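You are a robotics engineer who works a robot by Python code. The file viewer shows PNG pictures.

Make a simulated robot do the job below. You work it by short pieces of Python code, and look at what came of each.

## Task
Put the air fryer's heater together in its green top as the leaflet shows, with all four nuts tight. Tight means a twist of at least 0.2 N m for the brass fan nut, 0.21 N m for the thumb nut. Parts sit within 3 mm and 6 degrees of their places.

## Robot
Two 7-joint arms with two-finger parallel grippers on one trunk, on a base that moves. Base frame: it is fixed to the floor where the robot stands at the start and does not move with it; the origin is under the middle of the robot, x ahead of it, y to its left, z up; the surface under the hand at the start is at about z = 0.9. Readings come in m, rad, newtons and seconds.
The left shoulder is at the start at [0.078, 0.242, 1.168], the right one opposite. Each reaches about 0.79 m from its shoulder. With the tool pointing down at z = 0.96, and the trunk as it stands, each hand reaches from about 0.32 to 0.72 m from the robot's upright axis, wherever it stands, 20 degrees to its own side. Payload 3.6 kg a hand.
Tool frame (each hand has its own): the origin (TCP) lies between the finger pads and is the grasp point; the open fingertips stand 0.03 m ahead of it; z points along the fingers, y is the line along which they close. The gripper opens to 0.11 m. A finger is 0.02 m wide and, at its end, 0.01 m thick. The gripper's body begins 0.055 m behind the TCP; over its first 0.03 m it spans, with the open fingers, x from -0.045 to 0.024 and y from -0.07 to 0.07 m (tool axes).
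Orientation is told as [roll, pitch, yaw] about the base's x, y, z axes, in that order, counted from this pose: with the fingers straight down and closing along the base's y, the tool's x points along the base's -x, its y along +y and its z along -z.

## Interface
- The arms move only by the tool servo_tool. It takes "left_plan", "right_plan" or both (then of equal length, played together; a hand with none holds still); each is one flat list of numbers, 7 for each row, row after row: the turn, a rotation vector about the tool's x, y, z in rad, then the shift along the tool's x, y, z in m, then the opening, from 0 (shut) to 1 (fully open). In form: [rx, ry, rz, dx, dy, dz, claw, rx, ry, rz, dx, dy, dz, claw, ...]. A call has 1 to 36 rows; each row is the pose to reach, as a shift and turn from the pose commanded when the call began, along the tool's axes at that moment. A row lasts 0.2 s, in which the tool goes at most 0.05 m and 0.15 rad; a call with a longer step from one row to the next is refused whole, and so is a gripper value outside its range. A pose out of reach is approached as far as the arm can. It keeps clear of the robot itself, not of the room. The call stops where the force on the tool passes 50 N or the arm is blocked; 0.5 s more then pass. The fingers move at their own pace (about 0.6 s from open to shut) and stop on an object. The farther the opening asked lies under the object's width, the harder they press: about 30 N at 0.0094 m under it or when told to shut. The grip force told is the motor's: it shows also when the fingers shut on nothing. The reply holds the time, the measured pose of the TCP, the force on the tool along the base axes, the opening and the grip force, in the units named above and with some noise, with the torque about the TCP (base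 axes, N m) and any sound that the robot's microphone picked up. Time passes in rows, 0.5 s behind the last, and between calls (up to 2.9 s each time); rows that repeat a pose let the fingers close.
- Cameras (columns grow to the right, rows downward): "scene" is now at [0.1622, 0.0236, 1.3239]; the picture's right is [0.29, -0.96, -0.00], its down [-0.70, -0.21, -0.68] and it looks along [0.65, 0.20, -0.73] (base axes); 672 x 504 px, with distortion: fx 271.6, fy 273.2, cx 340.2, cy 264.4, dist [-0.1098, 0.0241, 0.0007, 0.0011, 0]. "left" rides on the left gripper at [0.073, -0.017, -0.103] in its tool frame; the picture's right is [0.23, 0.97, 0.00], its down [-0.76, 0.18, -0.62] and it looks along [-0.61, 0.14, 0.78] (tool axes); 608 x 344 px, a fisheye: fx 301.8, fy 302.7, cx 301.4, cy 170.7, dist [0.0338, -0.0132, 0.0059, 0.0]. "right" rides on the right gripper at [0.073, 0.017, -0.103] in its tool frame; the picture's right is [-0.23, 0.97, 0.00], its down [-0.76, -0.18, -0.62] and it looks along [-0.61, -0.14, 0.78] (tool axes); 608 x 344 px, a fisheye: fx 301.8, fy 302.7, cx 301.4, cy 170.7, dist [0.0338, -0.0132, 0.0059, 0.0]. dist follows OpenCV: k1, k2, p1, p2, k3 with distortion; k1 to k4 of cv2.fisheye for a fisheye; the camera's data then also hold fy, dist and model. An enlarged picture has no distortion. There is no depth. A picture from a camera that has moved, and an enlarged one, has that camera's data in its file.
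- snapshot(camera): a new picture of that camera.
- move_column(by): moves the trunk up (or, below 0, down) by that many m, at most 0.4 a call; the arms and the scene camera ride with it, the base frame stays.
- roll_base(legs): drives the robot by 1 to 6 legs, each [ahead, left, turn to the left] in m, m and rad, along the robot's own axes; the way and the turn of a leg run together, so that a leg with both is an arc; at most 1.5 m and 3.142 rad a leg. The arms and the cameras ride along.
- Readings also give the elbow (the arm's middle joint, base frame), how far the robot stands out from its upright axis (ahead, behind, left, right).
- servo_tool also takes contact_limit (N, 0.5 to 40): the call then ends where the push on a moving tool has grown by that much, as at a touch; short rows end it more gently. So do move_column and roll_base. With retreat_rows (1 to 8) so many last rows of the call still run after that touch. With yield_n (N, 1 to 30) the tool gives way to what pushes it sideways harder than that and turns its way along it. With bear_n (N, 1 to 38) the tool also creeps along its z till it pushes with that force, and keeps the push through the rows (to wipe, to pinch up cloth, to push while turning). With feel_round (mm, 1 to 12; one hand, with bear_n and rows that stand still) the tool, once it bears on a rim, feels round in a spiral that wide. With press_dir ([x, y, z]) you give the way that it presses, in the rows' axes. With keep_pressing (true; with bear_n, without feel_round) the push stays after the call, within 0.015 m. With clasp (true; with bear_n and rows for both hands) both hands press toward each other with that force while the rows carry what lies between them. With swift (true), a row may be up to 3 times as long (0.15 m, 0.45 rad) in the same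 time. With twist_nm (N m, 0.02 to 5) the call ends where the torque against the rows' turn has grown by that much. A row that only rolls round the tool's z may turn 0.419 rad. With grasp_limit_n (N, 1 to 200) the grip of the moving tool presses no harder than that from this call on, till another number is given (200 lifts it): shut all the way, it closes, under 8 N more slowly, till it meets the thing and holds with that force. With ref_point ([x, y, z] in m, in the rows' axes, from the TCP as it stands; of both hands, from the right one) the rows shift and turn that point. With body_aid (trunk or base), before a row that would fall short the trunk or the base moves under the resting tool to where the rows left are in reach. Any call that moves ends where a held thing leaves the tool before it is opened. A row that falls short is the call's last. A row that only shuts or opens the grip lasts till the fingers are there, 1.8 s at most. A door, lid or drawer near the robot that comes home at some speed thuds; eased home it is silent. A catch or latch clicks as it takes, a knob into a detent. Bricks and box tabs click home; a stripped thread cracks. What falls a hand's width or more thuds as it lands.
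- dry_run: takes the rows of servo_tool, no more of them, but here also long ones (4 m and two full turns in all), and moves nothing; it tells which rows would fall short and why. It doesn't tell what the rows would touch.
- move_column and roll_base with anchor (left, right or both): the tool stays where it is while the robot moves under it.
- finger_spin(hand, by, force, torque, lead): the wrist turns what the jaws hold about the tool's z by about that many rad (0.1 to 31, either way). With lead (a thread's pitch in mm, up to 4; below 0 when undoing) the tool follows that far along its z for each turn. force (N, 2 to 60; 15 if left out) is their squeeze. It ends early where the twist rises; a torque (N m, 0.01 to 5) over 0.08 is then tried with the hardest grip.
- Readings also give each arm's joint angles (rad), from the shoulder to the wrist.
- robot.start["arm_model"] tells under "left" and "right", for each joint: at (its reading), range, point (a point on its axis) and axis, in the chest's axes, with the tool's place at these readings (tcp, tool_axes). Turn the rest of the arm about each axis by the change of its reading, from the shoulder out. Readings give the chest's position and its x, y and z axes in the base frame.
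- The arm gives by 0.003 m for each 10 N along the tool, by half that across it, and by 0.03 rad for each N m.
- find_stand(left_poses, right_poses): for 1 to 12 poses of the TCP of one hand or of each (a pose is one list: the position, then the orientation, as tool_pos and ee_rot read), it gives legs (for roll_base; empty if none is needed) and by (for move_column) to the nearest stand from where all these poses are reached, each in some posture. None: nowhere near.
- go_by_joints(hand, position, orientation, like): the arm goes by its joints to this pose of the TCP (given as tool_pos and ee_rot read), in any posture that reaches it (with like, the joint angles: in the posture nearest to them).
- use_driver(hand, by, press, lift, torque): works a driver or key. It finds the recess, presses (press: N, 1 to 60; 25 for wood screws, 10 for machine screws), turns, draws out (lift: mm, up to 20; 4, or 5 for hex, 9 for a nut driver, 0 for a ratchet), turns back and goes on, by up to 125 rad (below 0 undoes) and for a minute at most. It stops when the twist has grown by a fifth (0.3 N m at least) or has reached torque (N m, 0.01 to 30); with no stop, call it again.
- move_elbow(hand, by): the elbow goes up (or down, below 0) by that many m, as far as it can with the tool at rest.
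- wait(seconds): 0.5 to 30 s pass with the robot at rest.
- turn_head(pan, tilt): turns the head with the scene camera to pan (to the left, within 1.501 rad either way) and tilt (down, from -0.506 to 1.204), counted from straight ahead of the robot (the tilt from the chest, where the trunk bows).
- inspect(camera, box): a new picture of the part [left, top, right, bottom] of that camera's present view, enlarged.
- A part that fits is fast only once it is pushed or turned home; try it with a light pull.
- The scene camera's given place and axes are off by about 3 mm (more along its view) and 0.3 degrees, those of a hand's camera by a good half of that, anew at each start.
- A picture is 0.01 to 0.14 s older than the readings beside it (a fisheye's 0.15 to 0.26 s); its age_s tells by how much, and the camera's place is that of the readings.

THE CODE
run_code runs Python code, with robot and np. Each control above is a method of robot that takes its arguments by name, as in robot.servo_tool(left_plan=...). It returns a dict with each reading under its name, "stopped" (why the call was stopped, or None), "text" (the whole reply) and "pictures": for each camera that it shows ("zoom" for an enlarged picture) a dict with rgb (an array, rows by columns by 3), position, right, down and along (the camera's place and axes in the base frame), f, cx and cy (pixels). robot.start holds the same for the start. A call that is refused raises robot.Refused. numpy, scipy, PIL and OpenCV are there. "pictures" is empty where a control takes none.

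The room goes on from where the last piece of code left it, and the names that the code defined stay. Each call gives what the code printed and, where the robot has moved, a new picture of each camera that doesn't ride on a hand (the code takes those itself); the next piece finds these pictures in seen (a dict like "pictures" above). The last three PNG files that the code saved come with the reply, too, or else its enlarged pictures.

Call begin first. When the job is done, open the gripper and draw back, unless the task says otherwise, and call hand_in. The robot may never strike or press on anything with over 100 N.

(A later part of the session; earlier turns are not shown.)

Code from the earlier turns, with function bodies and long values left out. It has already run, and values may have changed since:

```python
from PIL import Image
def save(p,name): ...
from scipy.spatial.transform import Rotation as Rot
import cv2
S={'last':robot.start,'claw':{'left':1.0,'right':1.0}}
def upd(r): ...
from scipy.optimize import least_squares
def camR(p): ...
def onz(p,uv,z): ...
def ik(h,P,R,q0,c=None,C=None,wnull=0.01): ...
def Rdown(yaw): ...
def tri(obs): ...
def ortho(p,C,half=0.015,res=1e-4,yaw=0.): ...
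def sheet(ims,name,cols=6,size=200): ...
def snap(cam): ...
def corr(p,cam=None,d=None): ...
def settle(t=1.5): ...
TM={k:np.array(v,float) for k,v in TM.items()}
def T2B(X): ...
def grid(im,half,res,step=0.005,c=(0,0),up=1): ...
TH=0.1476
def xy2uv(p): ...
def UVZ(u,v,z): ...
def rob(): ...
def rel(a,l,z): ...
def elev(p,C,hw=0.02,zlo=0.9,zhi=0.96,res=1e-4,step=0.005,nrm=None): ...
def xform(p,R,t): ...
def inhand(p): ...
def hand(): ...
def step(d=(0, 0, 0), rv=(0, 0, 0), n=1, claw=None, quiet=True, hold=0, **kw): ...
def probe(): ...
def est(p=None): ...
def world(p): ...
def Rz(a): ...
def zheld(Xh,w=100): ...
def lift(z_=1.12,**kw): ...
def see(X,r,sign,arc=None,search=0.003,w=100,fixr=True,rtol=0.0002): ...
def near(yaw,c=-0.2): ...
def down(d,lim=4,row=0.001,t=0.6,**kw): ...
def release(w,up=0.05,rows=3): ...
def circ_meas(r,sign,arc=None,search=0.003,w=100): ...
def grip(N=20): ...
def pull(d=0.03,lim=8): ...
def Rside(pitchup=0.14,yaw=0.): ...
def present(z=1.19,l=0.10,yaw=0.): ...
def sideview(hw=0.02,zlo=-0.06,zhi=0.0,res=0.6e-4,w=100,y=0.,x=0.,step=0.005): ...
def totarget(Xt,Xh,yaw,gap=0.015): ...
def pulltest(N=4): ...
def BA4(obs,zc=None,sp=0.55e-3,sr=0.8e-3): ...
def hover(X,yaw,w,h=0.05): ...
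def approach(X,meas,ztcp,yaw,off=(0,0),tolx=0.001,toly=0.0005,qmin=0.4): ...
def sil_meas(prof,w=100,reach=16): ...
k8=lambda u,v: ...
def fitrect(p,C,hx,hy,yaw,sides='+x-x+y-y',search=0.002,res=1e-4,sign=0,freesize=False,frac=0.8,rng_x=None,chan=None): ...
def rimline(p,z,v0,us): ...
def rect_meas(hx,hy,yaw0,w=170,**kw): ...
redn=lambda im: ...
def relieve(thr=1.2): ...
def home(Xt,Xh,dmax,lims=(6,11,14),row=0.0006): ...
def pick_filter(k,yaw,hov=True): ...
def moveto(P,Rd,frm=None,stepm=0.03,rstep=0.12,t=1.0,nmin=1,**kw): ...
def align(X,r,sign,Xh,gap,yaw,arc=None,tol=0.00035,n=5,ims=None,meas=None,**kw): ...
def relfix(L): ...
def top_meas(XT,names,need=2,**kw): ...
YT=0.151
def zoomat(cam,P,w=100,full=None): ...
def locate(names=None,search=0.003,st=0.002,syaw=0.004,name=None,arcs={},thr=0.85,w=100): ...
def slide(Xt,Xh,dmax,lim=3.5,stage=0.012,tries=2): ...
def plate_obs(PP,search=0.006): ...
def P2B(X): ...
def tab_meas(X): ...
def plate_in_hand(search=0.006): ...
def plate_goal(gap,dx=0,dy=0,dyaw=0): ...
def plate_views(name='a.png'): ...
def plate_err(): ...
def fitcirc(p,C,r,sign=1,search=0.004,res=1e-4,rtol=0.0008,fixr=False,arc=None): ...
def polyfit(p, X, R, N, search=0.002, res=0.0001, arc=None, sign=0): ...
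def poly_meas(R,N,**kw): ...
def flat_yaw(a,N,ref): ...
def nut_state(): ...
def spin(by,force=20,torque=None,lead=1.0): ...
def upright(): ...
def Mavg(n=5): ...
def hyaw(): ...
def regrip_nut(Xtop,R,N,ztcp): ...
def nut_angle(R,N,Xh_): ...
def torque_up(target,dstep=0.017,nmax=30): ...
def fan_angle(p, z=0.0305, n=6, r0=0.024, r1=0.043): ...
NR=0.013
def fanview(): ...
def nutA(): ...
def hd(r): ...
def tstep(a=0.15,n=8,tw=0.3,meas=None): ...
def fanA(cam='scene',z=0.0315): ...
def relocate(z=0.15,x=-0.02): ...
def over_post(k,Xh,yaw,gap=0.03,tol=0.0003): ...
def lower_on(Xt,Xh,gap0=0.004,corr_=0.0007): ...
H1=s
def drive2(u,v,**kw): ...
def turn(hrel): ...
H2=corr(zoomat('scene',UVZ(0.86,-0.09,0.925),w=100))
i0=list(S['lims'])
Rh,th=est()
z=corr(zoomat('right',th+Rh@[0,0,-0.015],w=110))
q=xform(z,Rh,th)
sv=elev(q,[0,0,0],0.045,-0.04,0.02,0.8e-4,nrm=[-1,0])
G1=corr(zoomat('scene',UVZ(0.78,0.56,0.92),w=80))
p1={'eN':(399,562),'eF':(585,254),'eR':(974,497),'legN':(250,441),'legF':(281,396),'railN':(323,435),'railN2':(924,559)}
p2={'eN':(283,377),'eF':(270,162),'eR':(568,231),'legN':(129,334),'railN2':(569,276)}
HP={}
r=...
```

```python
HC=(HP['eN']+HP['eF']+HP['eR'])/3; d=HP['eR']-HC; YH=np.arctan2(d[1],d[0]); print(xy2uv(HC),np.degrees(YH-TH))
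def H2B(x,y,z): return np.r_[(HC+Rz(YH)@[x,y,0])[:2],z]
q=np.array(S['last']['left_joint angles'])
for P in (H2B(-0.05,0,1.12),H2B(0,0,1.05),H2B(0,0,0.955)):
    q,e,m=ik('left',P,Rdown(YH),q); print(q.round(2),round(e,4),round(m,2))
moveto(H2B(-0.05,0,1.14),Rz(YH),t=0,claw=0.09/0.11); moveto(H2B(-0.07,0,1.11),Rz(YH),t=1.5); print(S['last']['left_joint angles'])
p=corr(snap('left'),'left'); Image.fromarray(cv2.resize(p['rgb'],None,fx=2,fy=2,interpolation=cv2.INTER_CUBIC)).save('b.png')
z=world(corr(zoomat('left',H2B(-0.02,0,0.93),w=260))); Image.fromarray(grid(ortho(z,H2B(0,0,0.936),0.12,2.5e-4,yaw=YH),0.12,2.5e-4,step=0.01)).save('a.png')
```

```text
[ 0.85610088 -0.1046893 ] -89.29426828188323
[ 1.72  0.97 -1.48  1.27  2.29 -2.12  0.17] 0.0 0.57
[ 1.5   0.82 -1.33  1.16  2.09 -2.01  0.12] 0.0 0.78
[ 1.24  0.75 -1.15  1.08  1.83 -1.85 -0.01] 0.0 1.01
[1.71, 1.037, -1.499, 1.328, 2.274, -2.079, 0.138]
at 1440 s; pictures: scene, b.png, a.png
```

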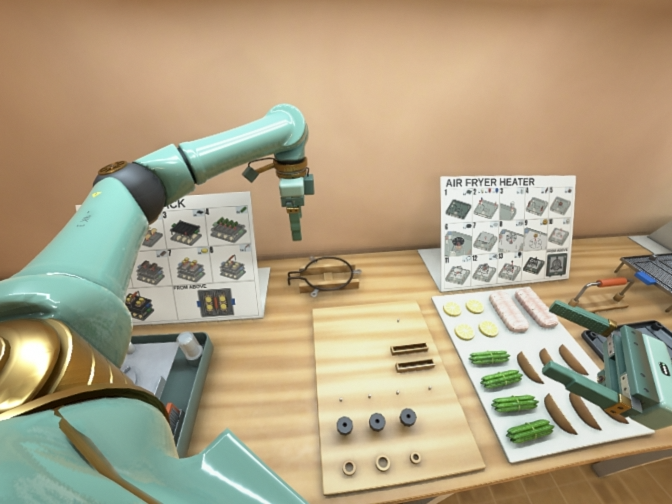

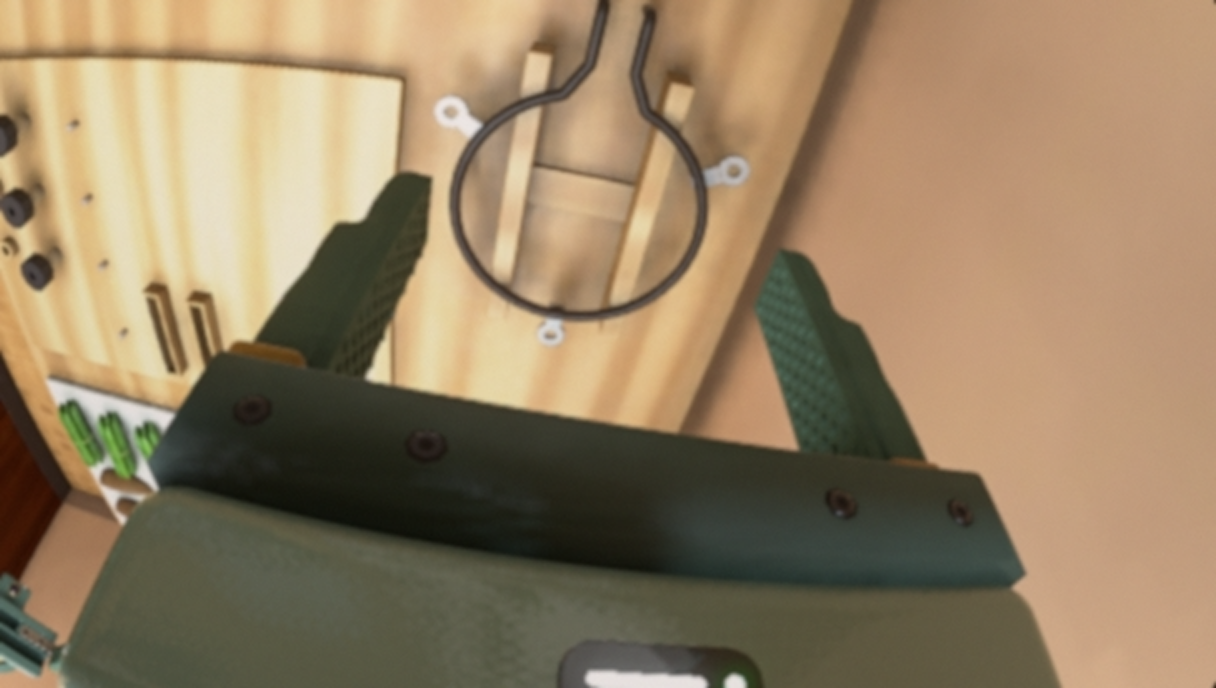

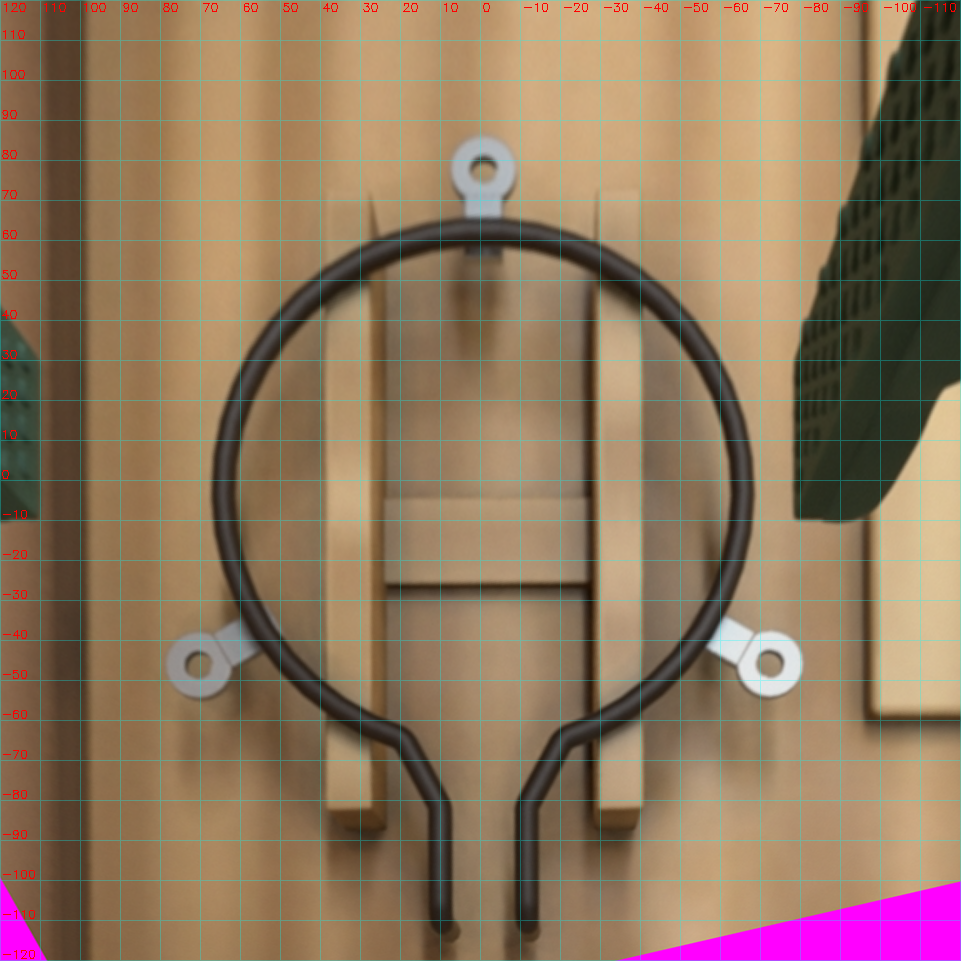

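```python
EY={'B':np.array([0.085,0,0]),'L':np.array([-0.0425,0.07361216,0]),'R':np.array([-0.0425,-0.07361216,0])}
def eyes(t0,R0_,keys='LRB',frame='world',search=0.003,rin=0.0036,thr=0.6,stilt=0.002,sz=0.003,extra=(),cam='left'):
    # pose of a three-eyed part (origin: middle of the eyes' top faces), in the world or in the hand
    full=corr(snap(cam),cam); frm=est(full if cam=='left' else None); Rh,th=hand() if frame=='hand' else (np.eye(3),np.zeros(3)); obs=list(extra); ims=[]
    for k in keys:
        X=t0+R0_@EY[k]; z=zoomat(cam,th+Rh@X,w=100 if cam!='scene' else 60,full=full)
        if z is None: continue
        z=corr(z); p=(inhand(z) if frame=='hand' else world(z)) if cam=='left' else xform(z,Rh,th)
        f=fitcirc(p,X,rin,0,search=search,rtol=0.0002)
        v=f['vis'].copy(); cv2.putText(v,'%s %.2f r%.2f'%(k,f['score'],f['r']*1e3),(2,16),0,0.5,(255,255,0),1); ims.append(v)
        if f['score']>thr: obs.append((k,p,f['uv']))
    def mk(x): return t0+x[:3],Rot.from_rotvec(x[3:]).as_matrix()@R0_
    def res(x):
        t,R=mk(x); out=[]
        for k,p,uv in obs:
            Xc=(t+R@EY[k]-p['position'])@camR(p); out.append((Xc[:2]-Xc[2]*(uv-[p['cx'],p['cy']])/p['f'])*1000/0.05)
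        return np.r_[np.concatenate(out),x[:2]/0.01,x[2]/sz,x[3:5]/stilt,x[5]/0.1]
    if len(obs)<2: print('too few eyes',len(obs)); return None,None,ims,obs
    s=least_squares(res,np.zeros(6),x_scale=1e-3); t,R=mk(s.x)
    print('eyes',[o[0] for o in obs],'t',(t*1e3).round(2),'rot mrad',(Rot.from_matrix(R).as_rotvec()*1e3).round(1),'maxres %.2f'%(np.abs(s.fun[:2*len(obs)]).max()*0.05))
    S['frm']=frm
    return t,R,ims,obs
t,R,ims,_=eyes(np.r_[HC[:2],0.928],Rz(YH),stilt=0.01)
HC=t.copy(); YH=np.arctan2(R[1,0],R[0,0])
moveto(H2B(0,0,1.08),Rz(YH),t=0); moveto(H2B(0,0,0.985),Rz(YH),t=1.5,stepm=0.015)
t,R,ims2,_=eyes(HC,Rz(YH),'LR')
Rh,th=S['frm']; print('in hand',((t-th)@Rh*1e3).round(2),Rot.from_matrix(Rh.T@R).as_rotvec().round(4))
sheet(ims+ims2,'a.png',size=260)
p=corr(snap('left'),'left'); Image.fromarray(cv2.resize(p['rgb'],None,fx=2,fy=2,interpolation=cv2.INTER_CUBIC)).save('b.png')
```

```text
eyes ['L', 'R', 'B'] t [861.96  22.69 927.45] rot mrad [   -3.7     2.7 -1409.9] maxres 0.00
eyes ['L', 'R'] t [863.1   22.58 928.15] rot mrad [    0.      0.  -1408.8] maxres 0.00
in hand [ -0.16  -0.16 -56.56] [0.0016 0.0009 0.0021]
at 1444 s; pictures: scene, a.png, b.png
```

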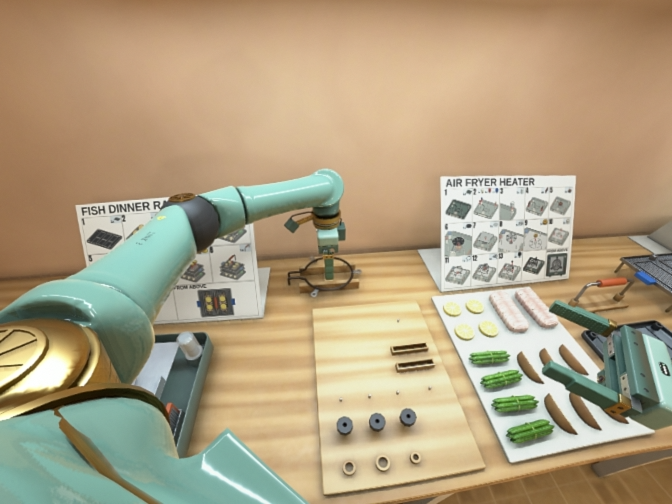

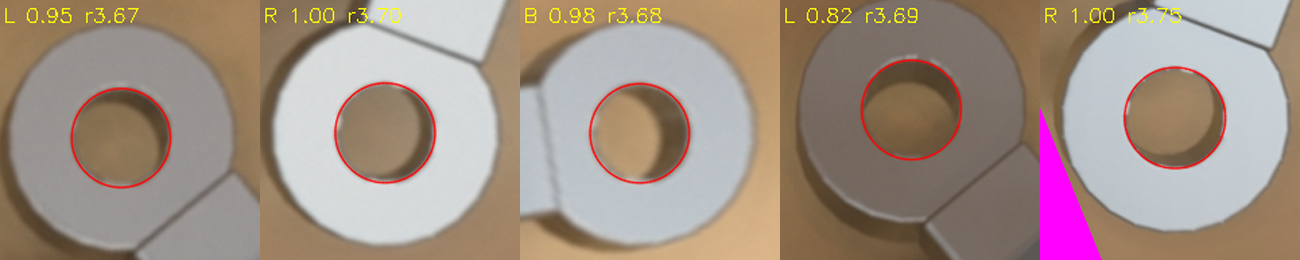

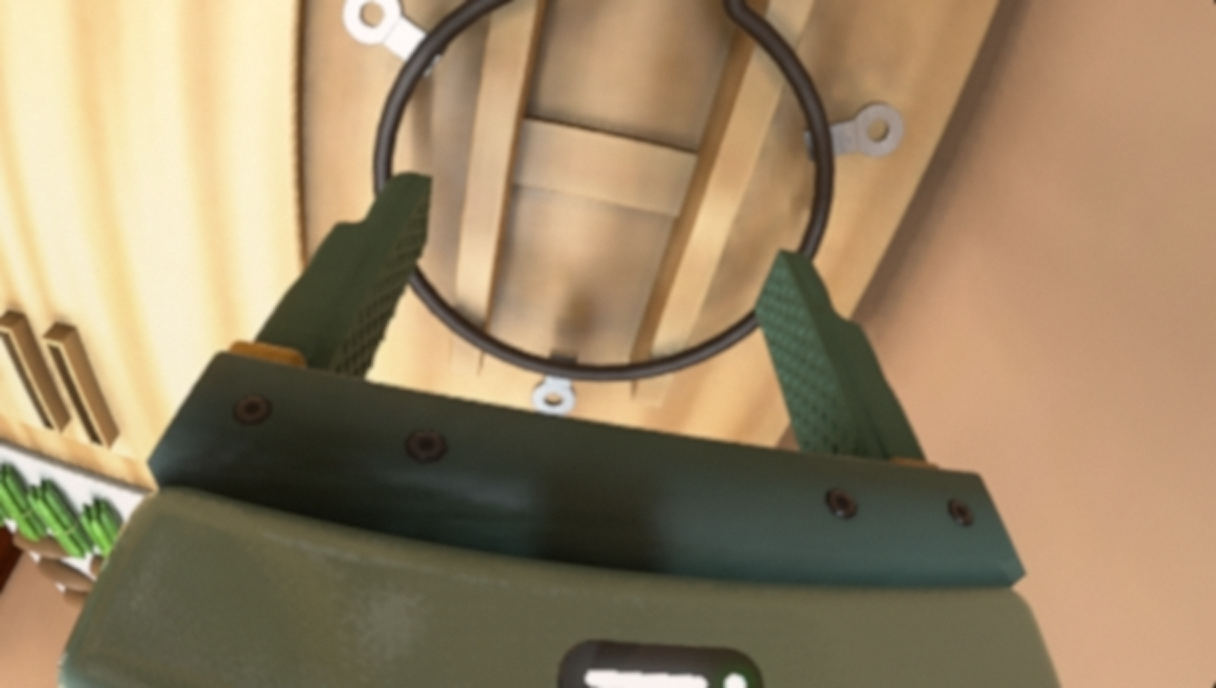

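```python
r=down(0.028,lim=3,row=0.002)
t,R,ims2,_=eyes(t,R,'LR',rin=0.0037); Rh,th=S['frm']; print('in hand',((t-th)@Rh*1e3).round(2),Rot.from_matrix(Rh.T@R).as_rotvec().round(4))
if not r['stopped']:
    for w in (0.096,0.102,0.106,0.11):
        r=step(claw=w/0.11,hold=1); r=settle(0.5); print(w,r['left_grip_width'],r['left_grip_force'],r['left_mean force'],hd(r))
p=corr(snap('left'),'left'); Image.fromarray(cv2.resize(p['rgb'],None,fx=2,fy=2,interpolation=cv2.INTER_CUBIC)).save('b.png')
s=corr(zoomat('scene',H2B(-0.01,0,0.94),w=90)); save(s,'a.png')
```

```text
down: stop= None [] | z 0.9563 F [-0.39, -0.22, 0.15] M [0.02, 0.0, -0.01] w 0.0897
eyes ['L', 'R'] t [863.05  21.86 927.86] rot mrad [    0.      0.  -1408.9] maxres 0.00
in hand [ -0.27   0.69 -28.4 ] [ 0.0011 -0.0002  0.0016]
0.096 0.0956 0.0 [-0.08, -0.09, -0.14] []
0.102 0.1011 0.0 [0.92, 0.44, 1.36] []
0.106 0.103 0.1 [0.66, -0.54, 1.63] []
0.11 0.105 0.1 [-0.7, 0.71, 1.58] []
at 1458 s; pictures: scene, b.png, a.png
```

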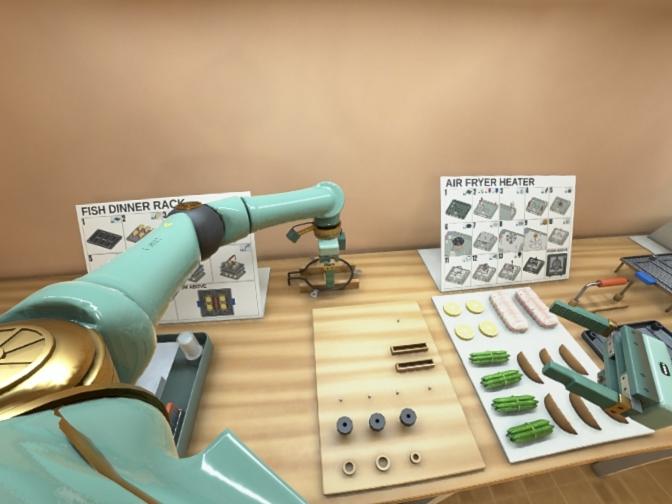

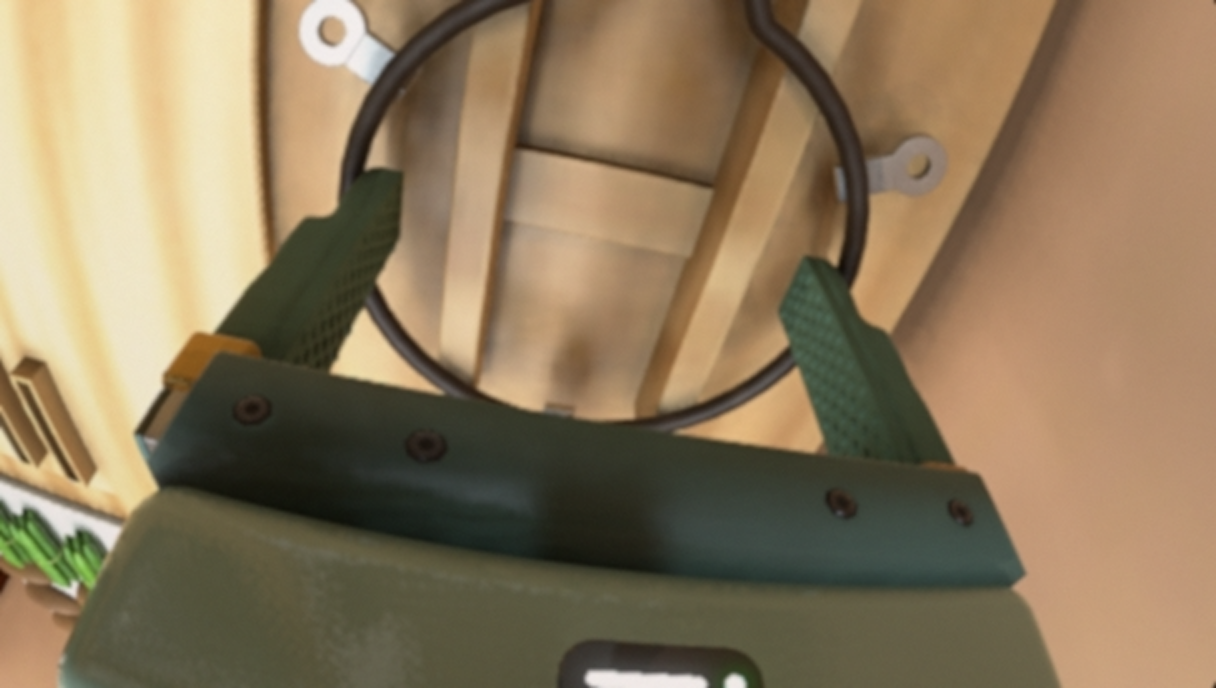

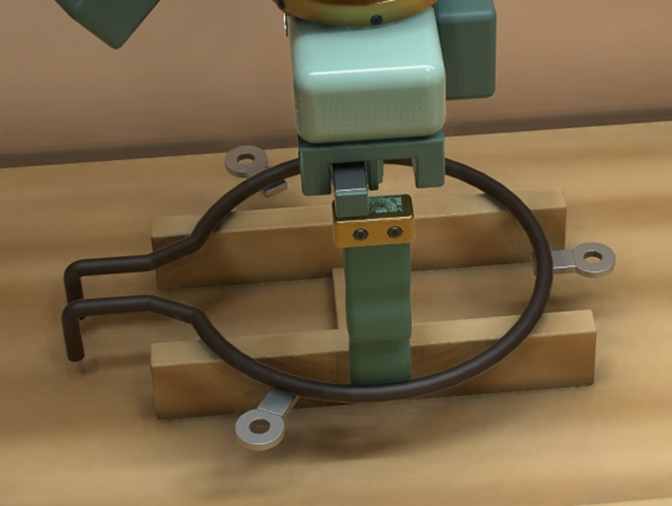

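```python
def held(t0,R0_,**kw):
    t,R,ims,obs=eyes(t0,R0_,'LR',frame='hand',rin=0.0037,**kw); return t,R,ims,obs
tH,RH,ims,_=held(np.array([0,0,-0.0284]),np.eye(3))
r=pull(0.006,lim=6)
vs=[]
for i in range(3):
    t,R,ims,_=held(tH,RH); print(S['last']['time_s'],S['last']['left_grip_width'],S['last']['left_mean force'],S['last']['left_moment'])
    s=corr(zoomat('scene',H2B(-0.01,0,0.94),w=90)); vs.append(s['rgb'])
    if i<2: settle(10)
sheet([vs[0],vs[2]],'a.png',size=672,cols=2)
```

```text
eyes ['L', 'R'] t [ -0.59  -0.19 -28.64] rot mrad [-0.  -0.  -0.7] maxres 0.00
lift None [] w 0.105 F [0.04, 0.26, -1.4] M [-0.06, 0.04, 0.03]
eyes ['L', 'R'] t [ -0.61  -0.18 -28.68] rot mrad [-0.  -0.  -0.4] maxres 0.00
1459.8 0.105 [0.04, 0.26, -1.4] [-0.06, 0.04, 0.03]
eyes ['L', 'R'] t [ -0.61  -0.17 -28.85] rot mrad [-0.  -0.  -0.2] maxres 0.00
1469.8 0.105 [-0.02, -0.04, -1.58] [-0.04, 0.02, -0.02]
eyes ['L', 'R'] t [ -0.61  -0.16 -29.01] rot mrad [-0. -0.  0.] maxres 0.00
1479.8 0.105 [-0.01, -0.03, -1.56] [-0.03, 0.01, 0.03]
at 1480 s; pictures: scene, a.png
```

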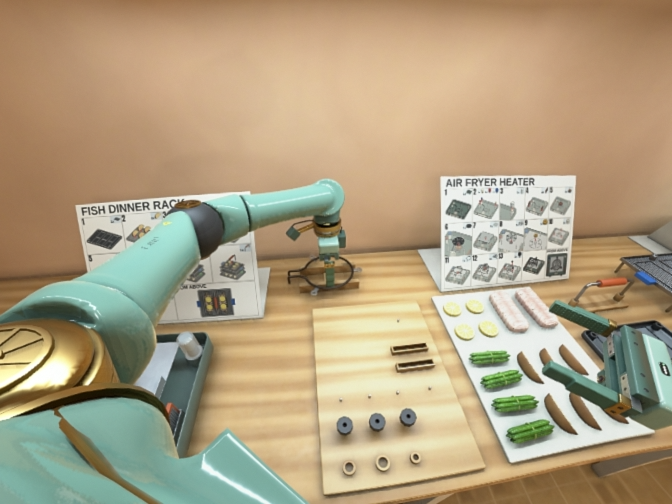

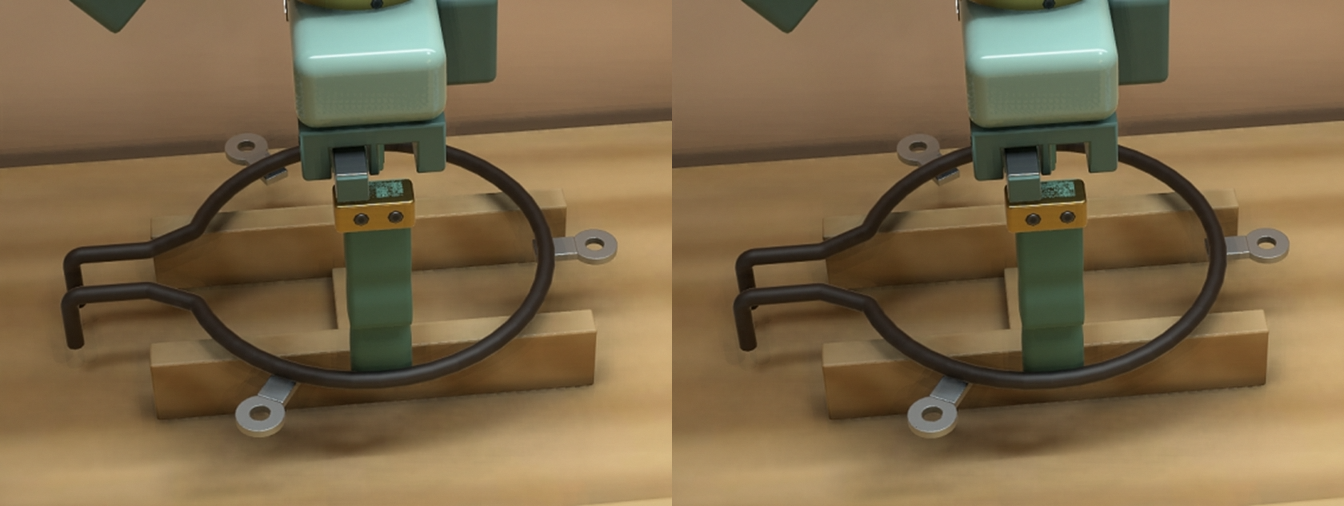

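```python
r=down(0.008,lim=3,row=0.001)
step(claw=0.095/0.11,hold=1); settle(0.5)
t,R,ims,_=held(tH,RH); r=down(t[2]*-1-0.0243,lim=3,row=0.001)
for w in (0.102,0.11): r=step(claw=w/0.11,hold=1)
r=settle(0.5); print(r['left_grip_width'])
tH,RH,ims,_=held(np.array([0,0,-0.0243]),np.eye(3))
r=pull(0.04,lim=6)
if r['left_mean force'][2]<-1.0 and r['left_grip_width']<0.107:
    lift(1.13,stepm=0.02); tH,RH,ims,_=held(tH,RH)
    moveto(rel(0.47,0.22,1.14),Rz(YH),t=0,stepm=0.025)
    moveto(rel(0.47,0.22,1.14),Rz(rob()[2]),t=0,rstep=0.1)
    drive2(0.04,-0.03); turn(0); drive2(0.03,0.10)
    upd(robot.turn_head(pan=0.4,tilt=0.8))
    moveto(T2B([-0.025,0,0.145]),Rz(YT),t=1.2,stepm=0.02)
    tH,RH,ims,_=held(tH,RH); print(S['last']['left_mean force'],S['last']['left_grip_width'])
    L=locate(['tipL','tipR'],search=0.004,st=0.005,syaw=0.01,thr=0.6)
    sheet(ims+S['lims'],'a.png',size=260)
p=corr(snap('left'),'left'); Image.fromarray(cv2.resize(p['rgb'],None,fx=2,fy=2,interpolation=cv2.INTER_CUBIC)).save('b.png')
```

```text
down: stop= stopped in row 8 (left hand): the force on the tool changed by as much as was asked; the commanded pose now lies on the row's line, as far along as the tool got [] | z 0.9566 F [-0.11, -0.46, -0.61] M [0.0, 0.0, -0.01] w 0.105
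eyes ['L', 'R'] t [ -0.75   0.54 -28.77] rot mrad [-0.  -0.   0.1] maxres 0.00
down: stop= None [] | z 0.9525 F [-0.15, 0.05, 0.34] M [0.03, 0.03, 0.0] w 0.0946
0.1047
eyes ['L', 'R'] t [ -1.05  -0.21 -24.69] rot mrad [-0.  -0.  -2.2] maxres 0.00
lift None [] w 0.1047 F [0.09, 0.08, -1.37] M [-0.03, 0.0, -0.02]
eyes ['L', 'R'] t [ -1.11  -0.22 -24.68] rot mrad [-0.  -0.  -2.2] maxres 0.00
drive -> [ 0.0382 -0.0278] -0.699 dist 0.131 took 1.7 None []
turn -> [ 0.036  -0.0248] 0.003 took 6.2 None []
drive -> [0.0302 0.0969] 0.005 dist 0.125 took 4.8 None []
eyes ['L', 'R'] t [ -0.98  -0.19 -25.03] rot mrad [-0.  -0.  -1.2] maxres 0.00
[-0.35, 0.13, -1.67] 0.1047
locate ['tipL'] t [0.4841 0.391  0.9485] shift mm [0.97 0.35 0.02] sdz 0.99 tilt/yaw mrad [ 0.   0.  -0.3] maxres 0.00
at 1519 s; pictures: scene, a.png, b.png
```

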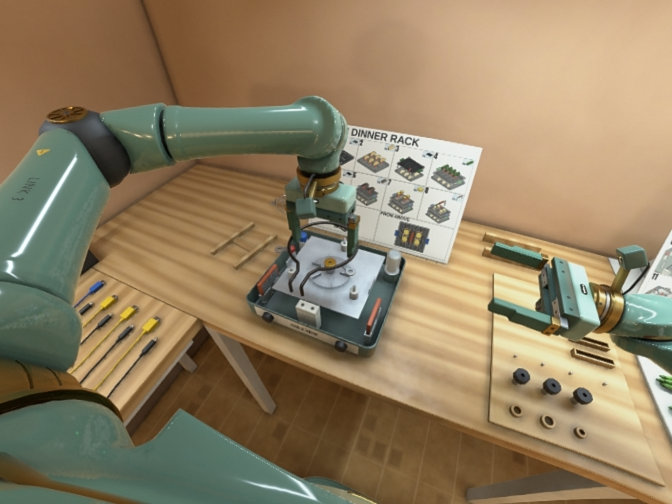

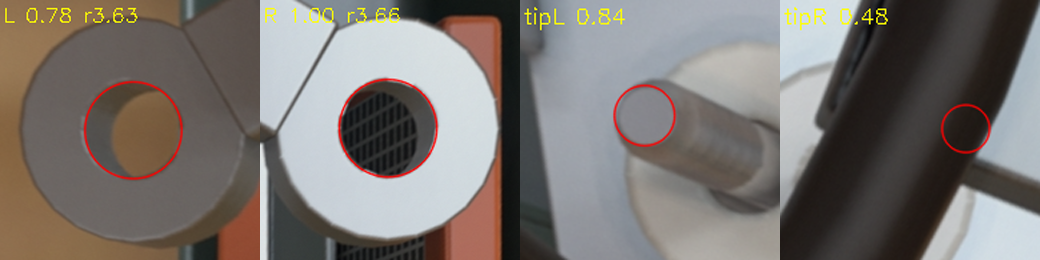

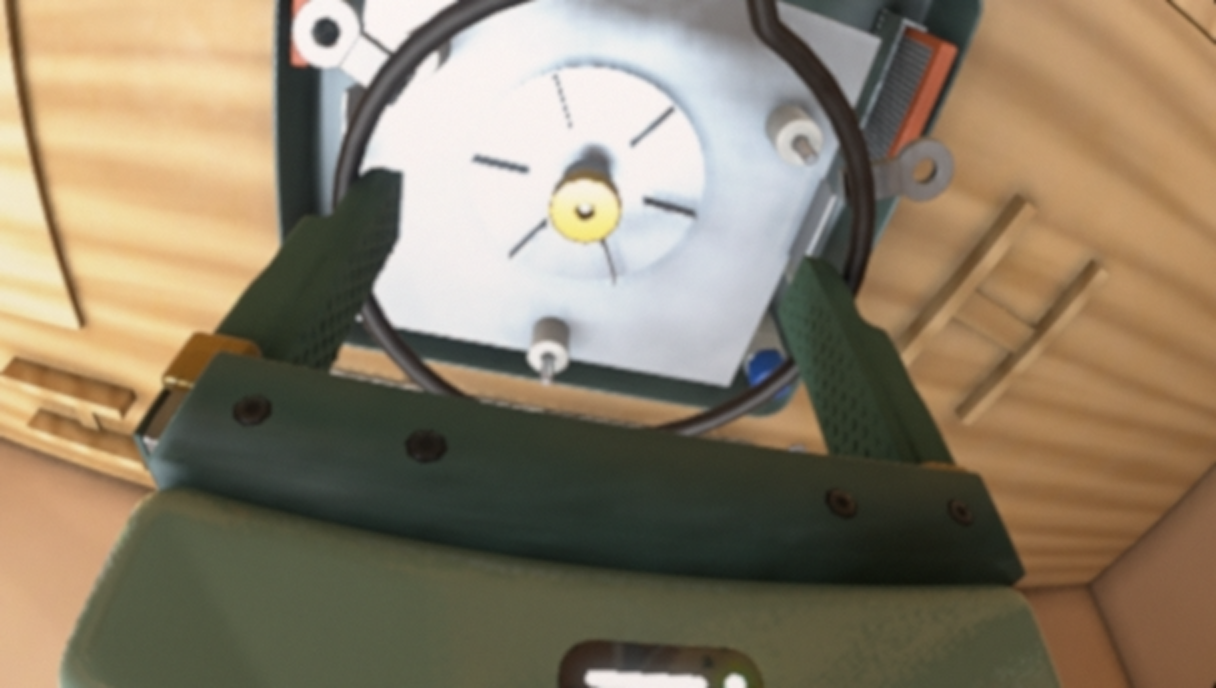

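```python
def part_err(tH,RH,names,thr=0.6,zb=-0.003,**kw):
    # where the eyes' undersides stand against the post tips, in the top's axes
    L=locate(names,search=0.003,st=0.003,syaw=0.003,thr=thr,**kw)
    if L is None: return None
    Rh,th=L['frm']; E_={}
    for k in 'BLR':
        e=(L['t']+L['R']@TM['tip'+k]-(th+Rh@(tH+RH@(EY[k]+[0,0,zb]))))@L['R']; E_[k]=e
    c=np.mean(list(E_.values()),0); dyaw=Rot.from_matrix((Rh@RH).T@L['R']).as_rotvec()
    print(' err mm',{k:(v*1e3).round(2).tolist() for k,v in E_.items()},'rot mrad',(dyaw*1e3).round(1),'n',L['n']); return c,dyaw,L
moveto(T2B([0.0017,0.0004,0.052+0.028+0.045]),Rz(YT),t=1.2,stepm=0.01)
tH,RH,ims,_=held(tH,RH)
c,dy,L=part_err(tH,RH,['tipL','tipR','tipB'],thr=0.55); i1=list(S['lims'])
z=world(corr(zoomat('left',T2B([0,0,0.05]),w=110))); f=polyfit(z,L['t']+L['R']@[0,0,0.0505],NR,12); print('nut in T',((f['X']-L['t'])@L['R']*1e3).round(2),f['score'])
s=corr(zoomat('scene',T2B([-0.02,0,0.06]),w=150)); Image.fromarray(cv2.resize(s['rgb'],None,fx=1.6,fy=1.6,interpolation=cv2.INTER_CUBIC)).save('b.png')
sheet(i1+[f['vis']],'a.png',size=260)
```

```text
eyes ['L', 'R'] t [ -0.96  -0.17 -25.11] rot mrad [-0.  -0.  -1.7] maxres 0.00
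locate ['tipL', 'tipB'] t [0.4835 0.3906 0.9486] shift mm [ 0.42 -0.12  0.13] sdz 0.14 tilt/yaw mrad [ 0.1  0.2 -1.9] maxres 0.00
 err mm {'B': [0.86, 0.04, -44.61], 'L': [1.07, 0.41, -44.19], 'R': [0.64, 0.41, -44.32]} rot mrad [ 0.9  2.8 -2.9] n 2
nut in T [-0.17 -0.73 50.5 ] 0.9923540998671513
at 1521 s; pictures: scene, b.png, a.png
```

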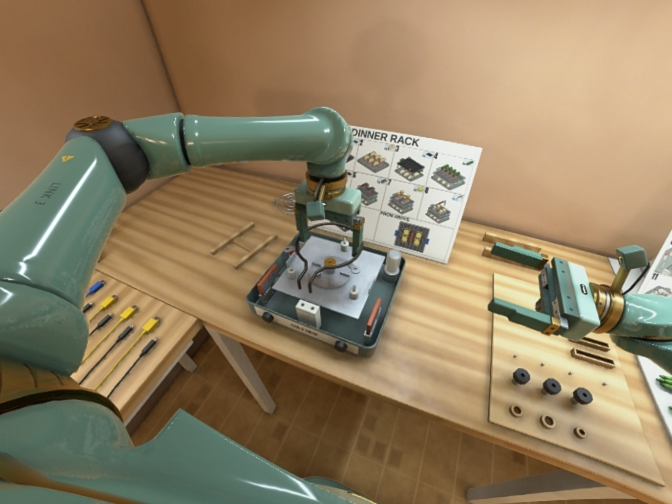

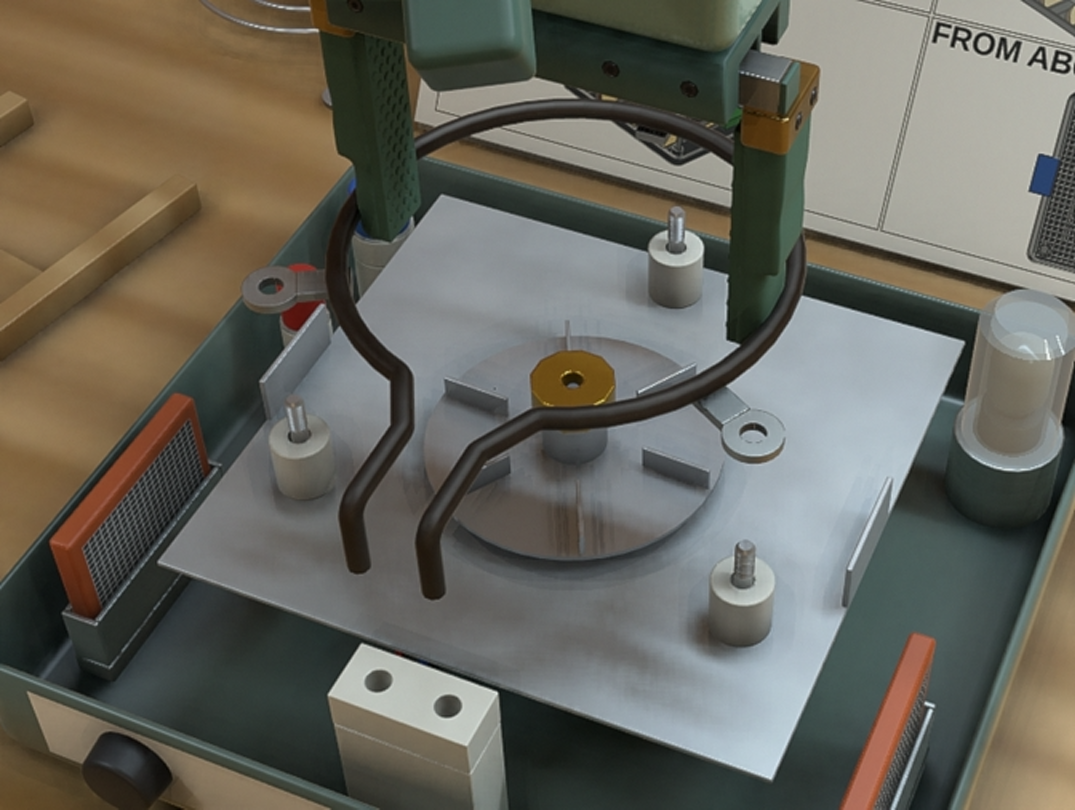

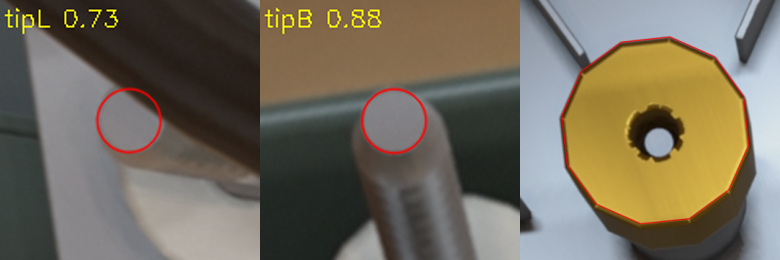

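```python
NUT_T=np.array([-0.00017,-0.00073,0.0505])
def nut_err(tH,RH,zb=-0.003,zoff=0.):
    z=corr(zoomat('left',T2B([0,0,0.05]),w=110)); f=polyfit(world(z),T2B(NUT_T)+[0,0,zoff],NR,12); Rh,th=est(z)
    t=f['X']-Rz(YT)@NUT_T; e=(t+[0,0,0.052]-(th+Rh@(tH+RH@[0,0,zb])))@Rz(YT); rv=Rot.from_matrix((Rh@RH).T@Rz(YT)).as_rotvec()
    print(' by nut: err',(e*1e3).round(2),'rot',(rv*1e3).round(1),'R %.2f'%(f['R']*1e3),'q %.2f'%f['score']); return e,rv
r=step([c[0]*0.8,c[1]*0.8,c[2]+0.021],n=8,contact_limit=3); settle(1)
tH,RH,ims,_=held(tH,RH)
o=part_err(tH,RH,['tipL','tipR','tipB'],thr=0.6); i1=list(S['lims']); e,rv=nut_err(tH,RH)
r=step([e[0]*0.7,e[1]*0.7,e[2]+0.003],n=7,contact_limit=3); print(r['stopped']); settle(1)
tH,RH,ims,_=held(tH,RH); e,rv=nut_err(tH,RH)
s=corr(zoomat('scene',T2B([-0.03,0,0.04]),w=130)); Image.fromarray(cv2.resize(s['rgb'],None,fx=1.8,fy=1.8,interpolation=cv2.INTER_CUBIC)).save('b.png')
sheet(i1+ims,'a.png',size=300)
```

```text
eyes ['L', 'R'] t [ -0.93  -0.16 -25.09] rot mrad [-0.  -0.  -1.3] maxres 0.00
locate ['tipR'] t [0.4837 0.3903 0.9485] shift mm [ 0.59 -0.43  0.03] sdz 0.99 tilt/yaw mrad [-0.   0.   0.1] maxres 0.00
 err mm {'B': [0.77, -0.11, -21.79], 'L': [0.87, 0.06, -21.49], 'R': [0.67, 0.06, -21.52]} rot mrad [ 0.2  2.2 -1.3] n 1
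 by nut: err [  0.94   0.22 -21.63] rot [ 0.2  2.2 -1.4] R 13.20 q 0.90
None
eyes ['L', 'R'] t [ -0.93  -0.15 -25.21] rot mrad [-0.  -0.  -0.9] maxres 0.00
 by nut: err [-1.56  0.23 -2.63] rot [ 0.1  2.5 -2.3] R 13.08 q 0.88
at 1527 s; pictures: scene, b.png, a.png
```

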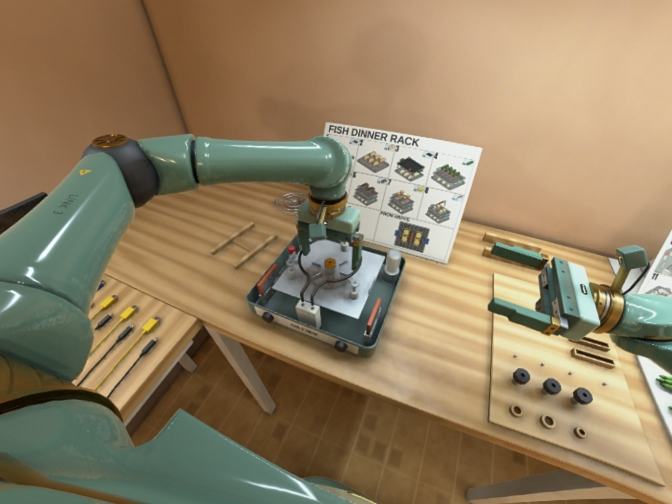

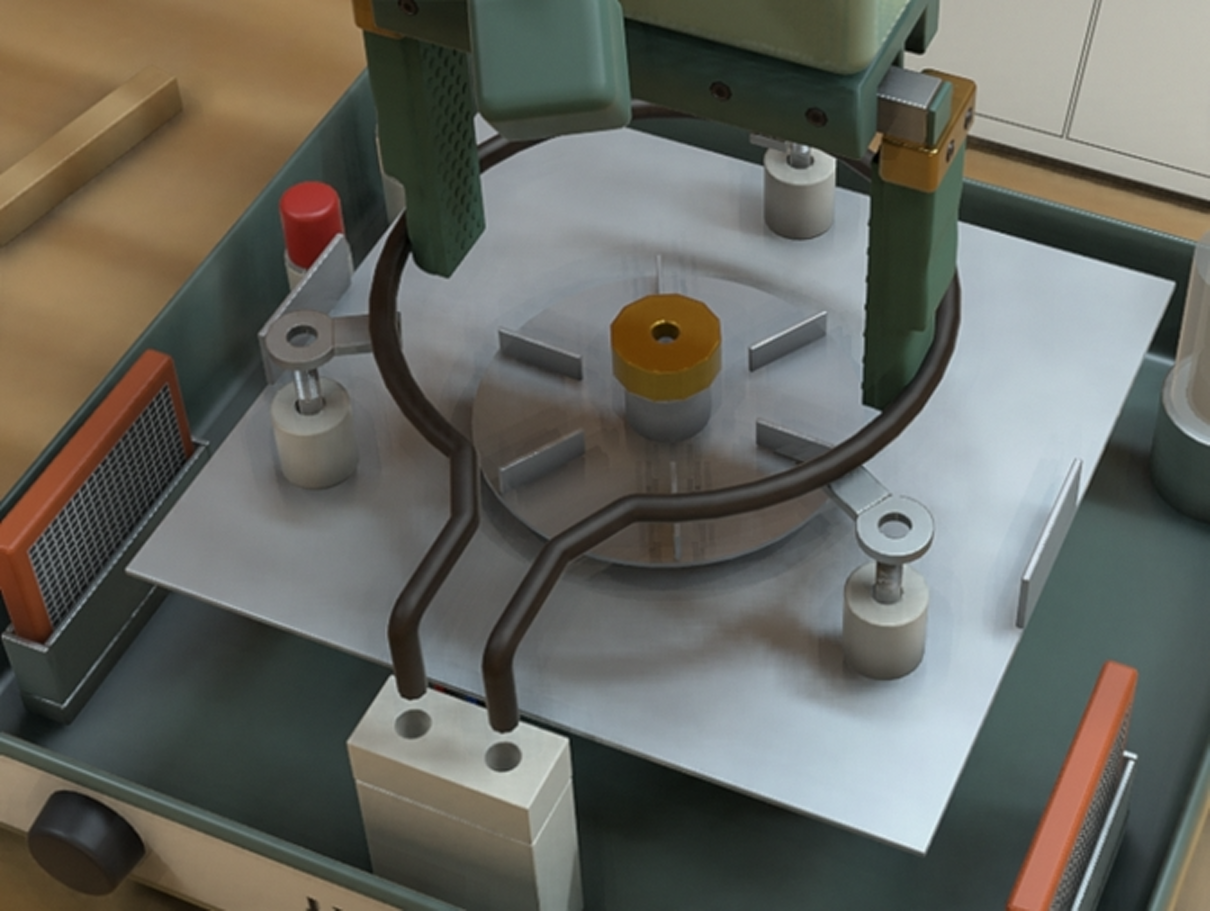

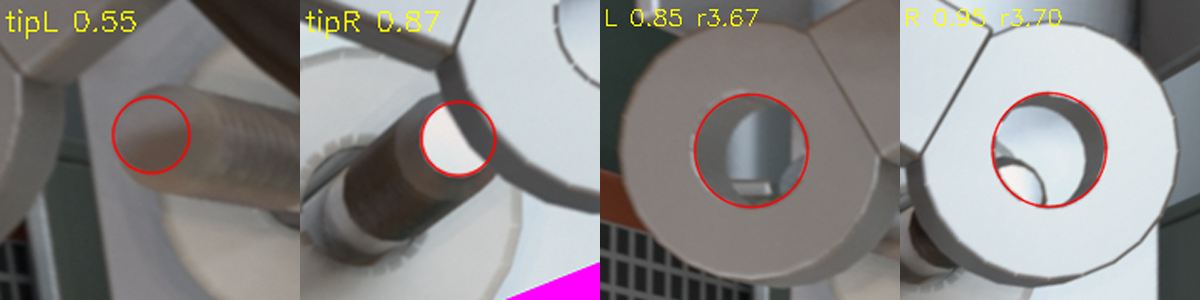

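```python
r=step([-0.0011,0.0001,-0.0012],n=2,contact_limit=3); print(r['stopped']); settle(1)
tH,RH,ims,obs=held(tH,RH); e,rv=nut_err(tH,RH)
vs=[]
for k,p,uv in obs:
    X=tH+RH@(EY[k]+[0,0,-0.003])+[0,0,e[2]]
    im=ortho(p,X,0.008,0.4e-4); n=im.shape[0]//2; cv2.circle(im,(n,n),50,(255,0,0),1,cv2.LINE_AA); vs.append(grid(im,0.008,0.4e-4,step=0.002))
sheet(vs,'a.png',size=500,cols=2)
```

```text
None
eyes ['L', 'R'] t [ -0.92  -0.18 -25.2 ] rot mrad [-0.  -0.  -0.9] maxres 0.00
 by nut: err [-0.57 -0.02 -1.71] rot [ 0.3  2.  -2.1] R 13.12 q 0.88
at 1529 s; pictures: scene, a.png
```

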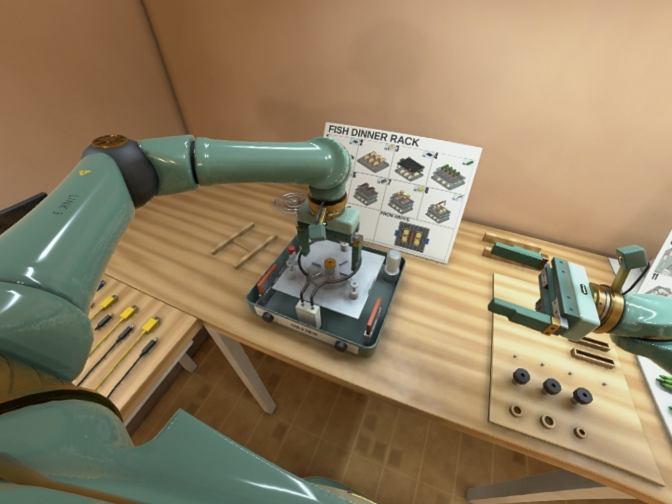

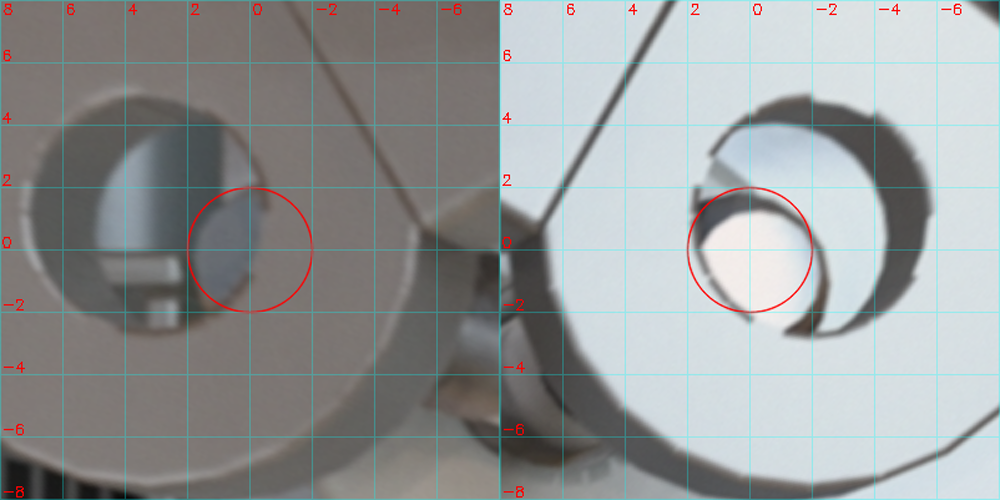

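```python
z0=est()[1][2]+e[2]   # TCP height at which the eyes meet the tips
r=step([-0.0004,0,-0.008],n=10,contact_limit=3); r2=settle(0.7); print(r['stopped'],hd(r),'depth',round(z0-est()[1][2],4),r2['left_mean force'],r2['left_moment'])
s=corr(zoomat('scene',T2B([-0.03,0,0.04]),w=130)); Image.fromarray(cv2.resize(s['rgb'],None,fx=1.8,fy=1.8,interpolation=cv2.INTER_CUBIC)).save('b.png')
```

```text
None [] depth 0.0067 [-0.06, 0.12, -1.55] [0.01, -0.06, 0.01]
at 1532 s; pictures: scene, b.png
```

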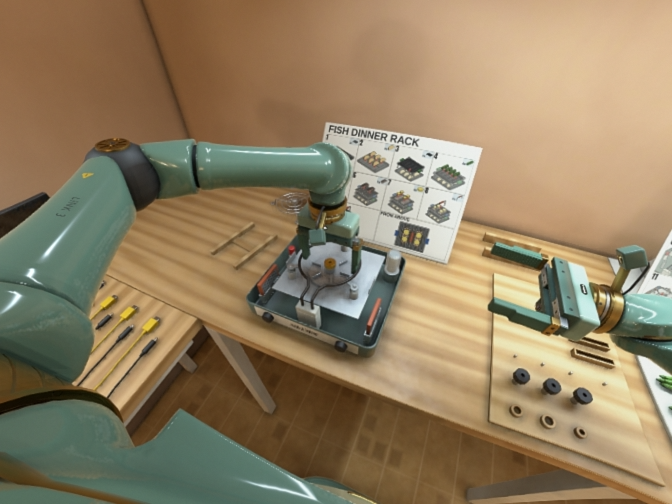

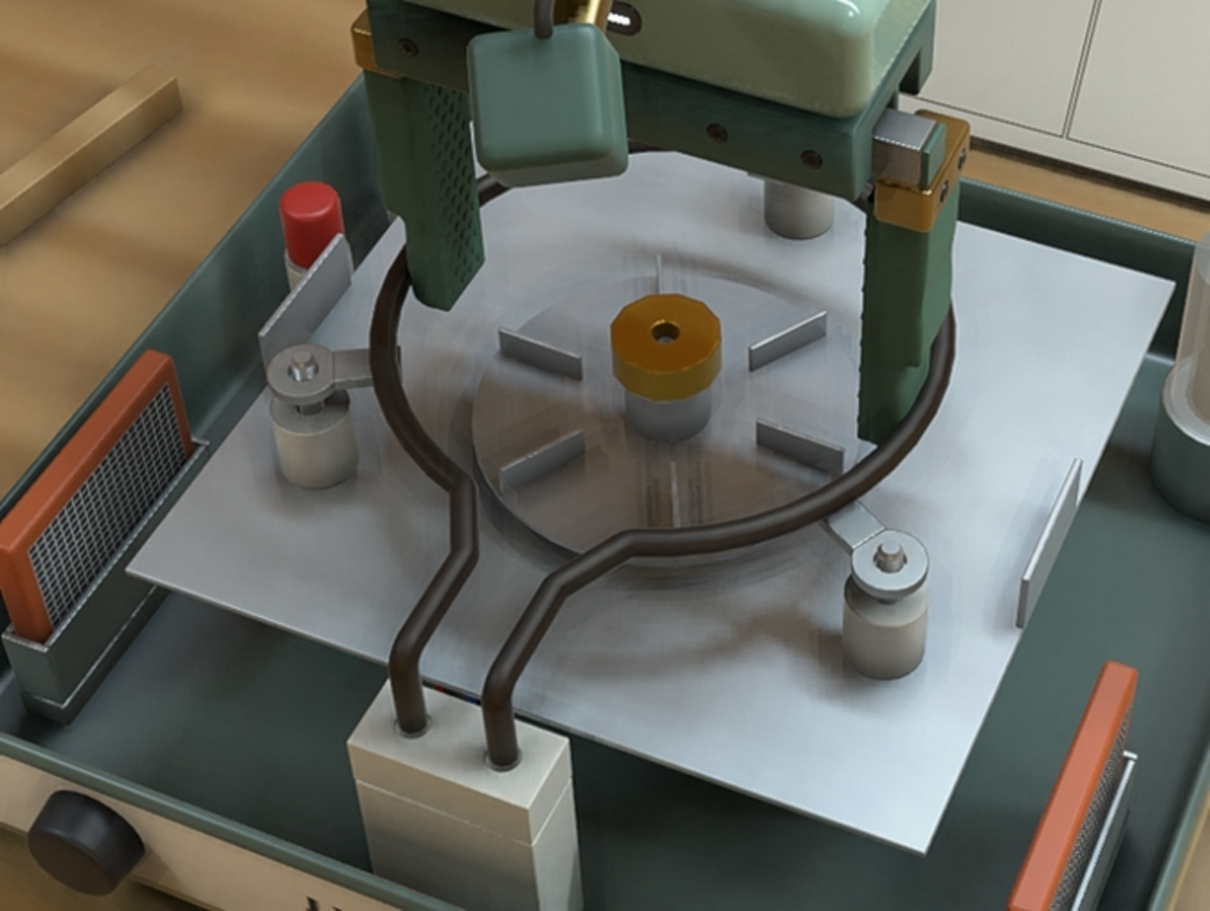

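```python
r=down(0.013,lim=3.5,row=0.0008); print('depth',round(z0-est()[1][2],4))
tH2,RH2,ims,obs=held(tH,RH,thr=0.4)
s=corr(zoomat('scene',T2B([-0.03,0,0.04]),w=130)); Image.fromarray(cv2.resize(s['rgb'],None,fx=1.8,fy=1.8,interpolation=cv2.INTER_CUBIC)).save('b.png')
```

```text
down: stop= stopped in row 17 (left hand): the force on the tool changed by as much as was asked; the commanded pose now lies on the row's line, as far along as the tool got [] | z 1.0119 F [0.07, -1.08, -0.76] M [-0.08, 0.03, -0.04] w 0.1047
depth 0.0168
eyes ['L', 'R'] t [ -0.94  -0.2  -25.12] rot mrad [-0.  -0.  -1.5] maxres 0.00
at 1536 s; pictures: scene, b.png
```

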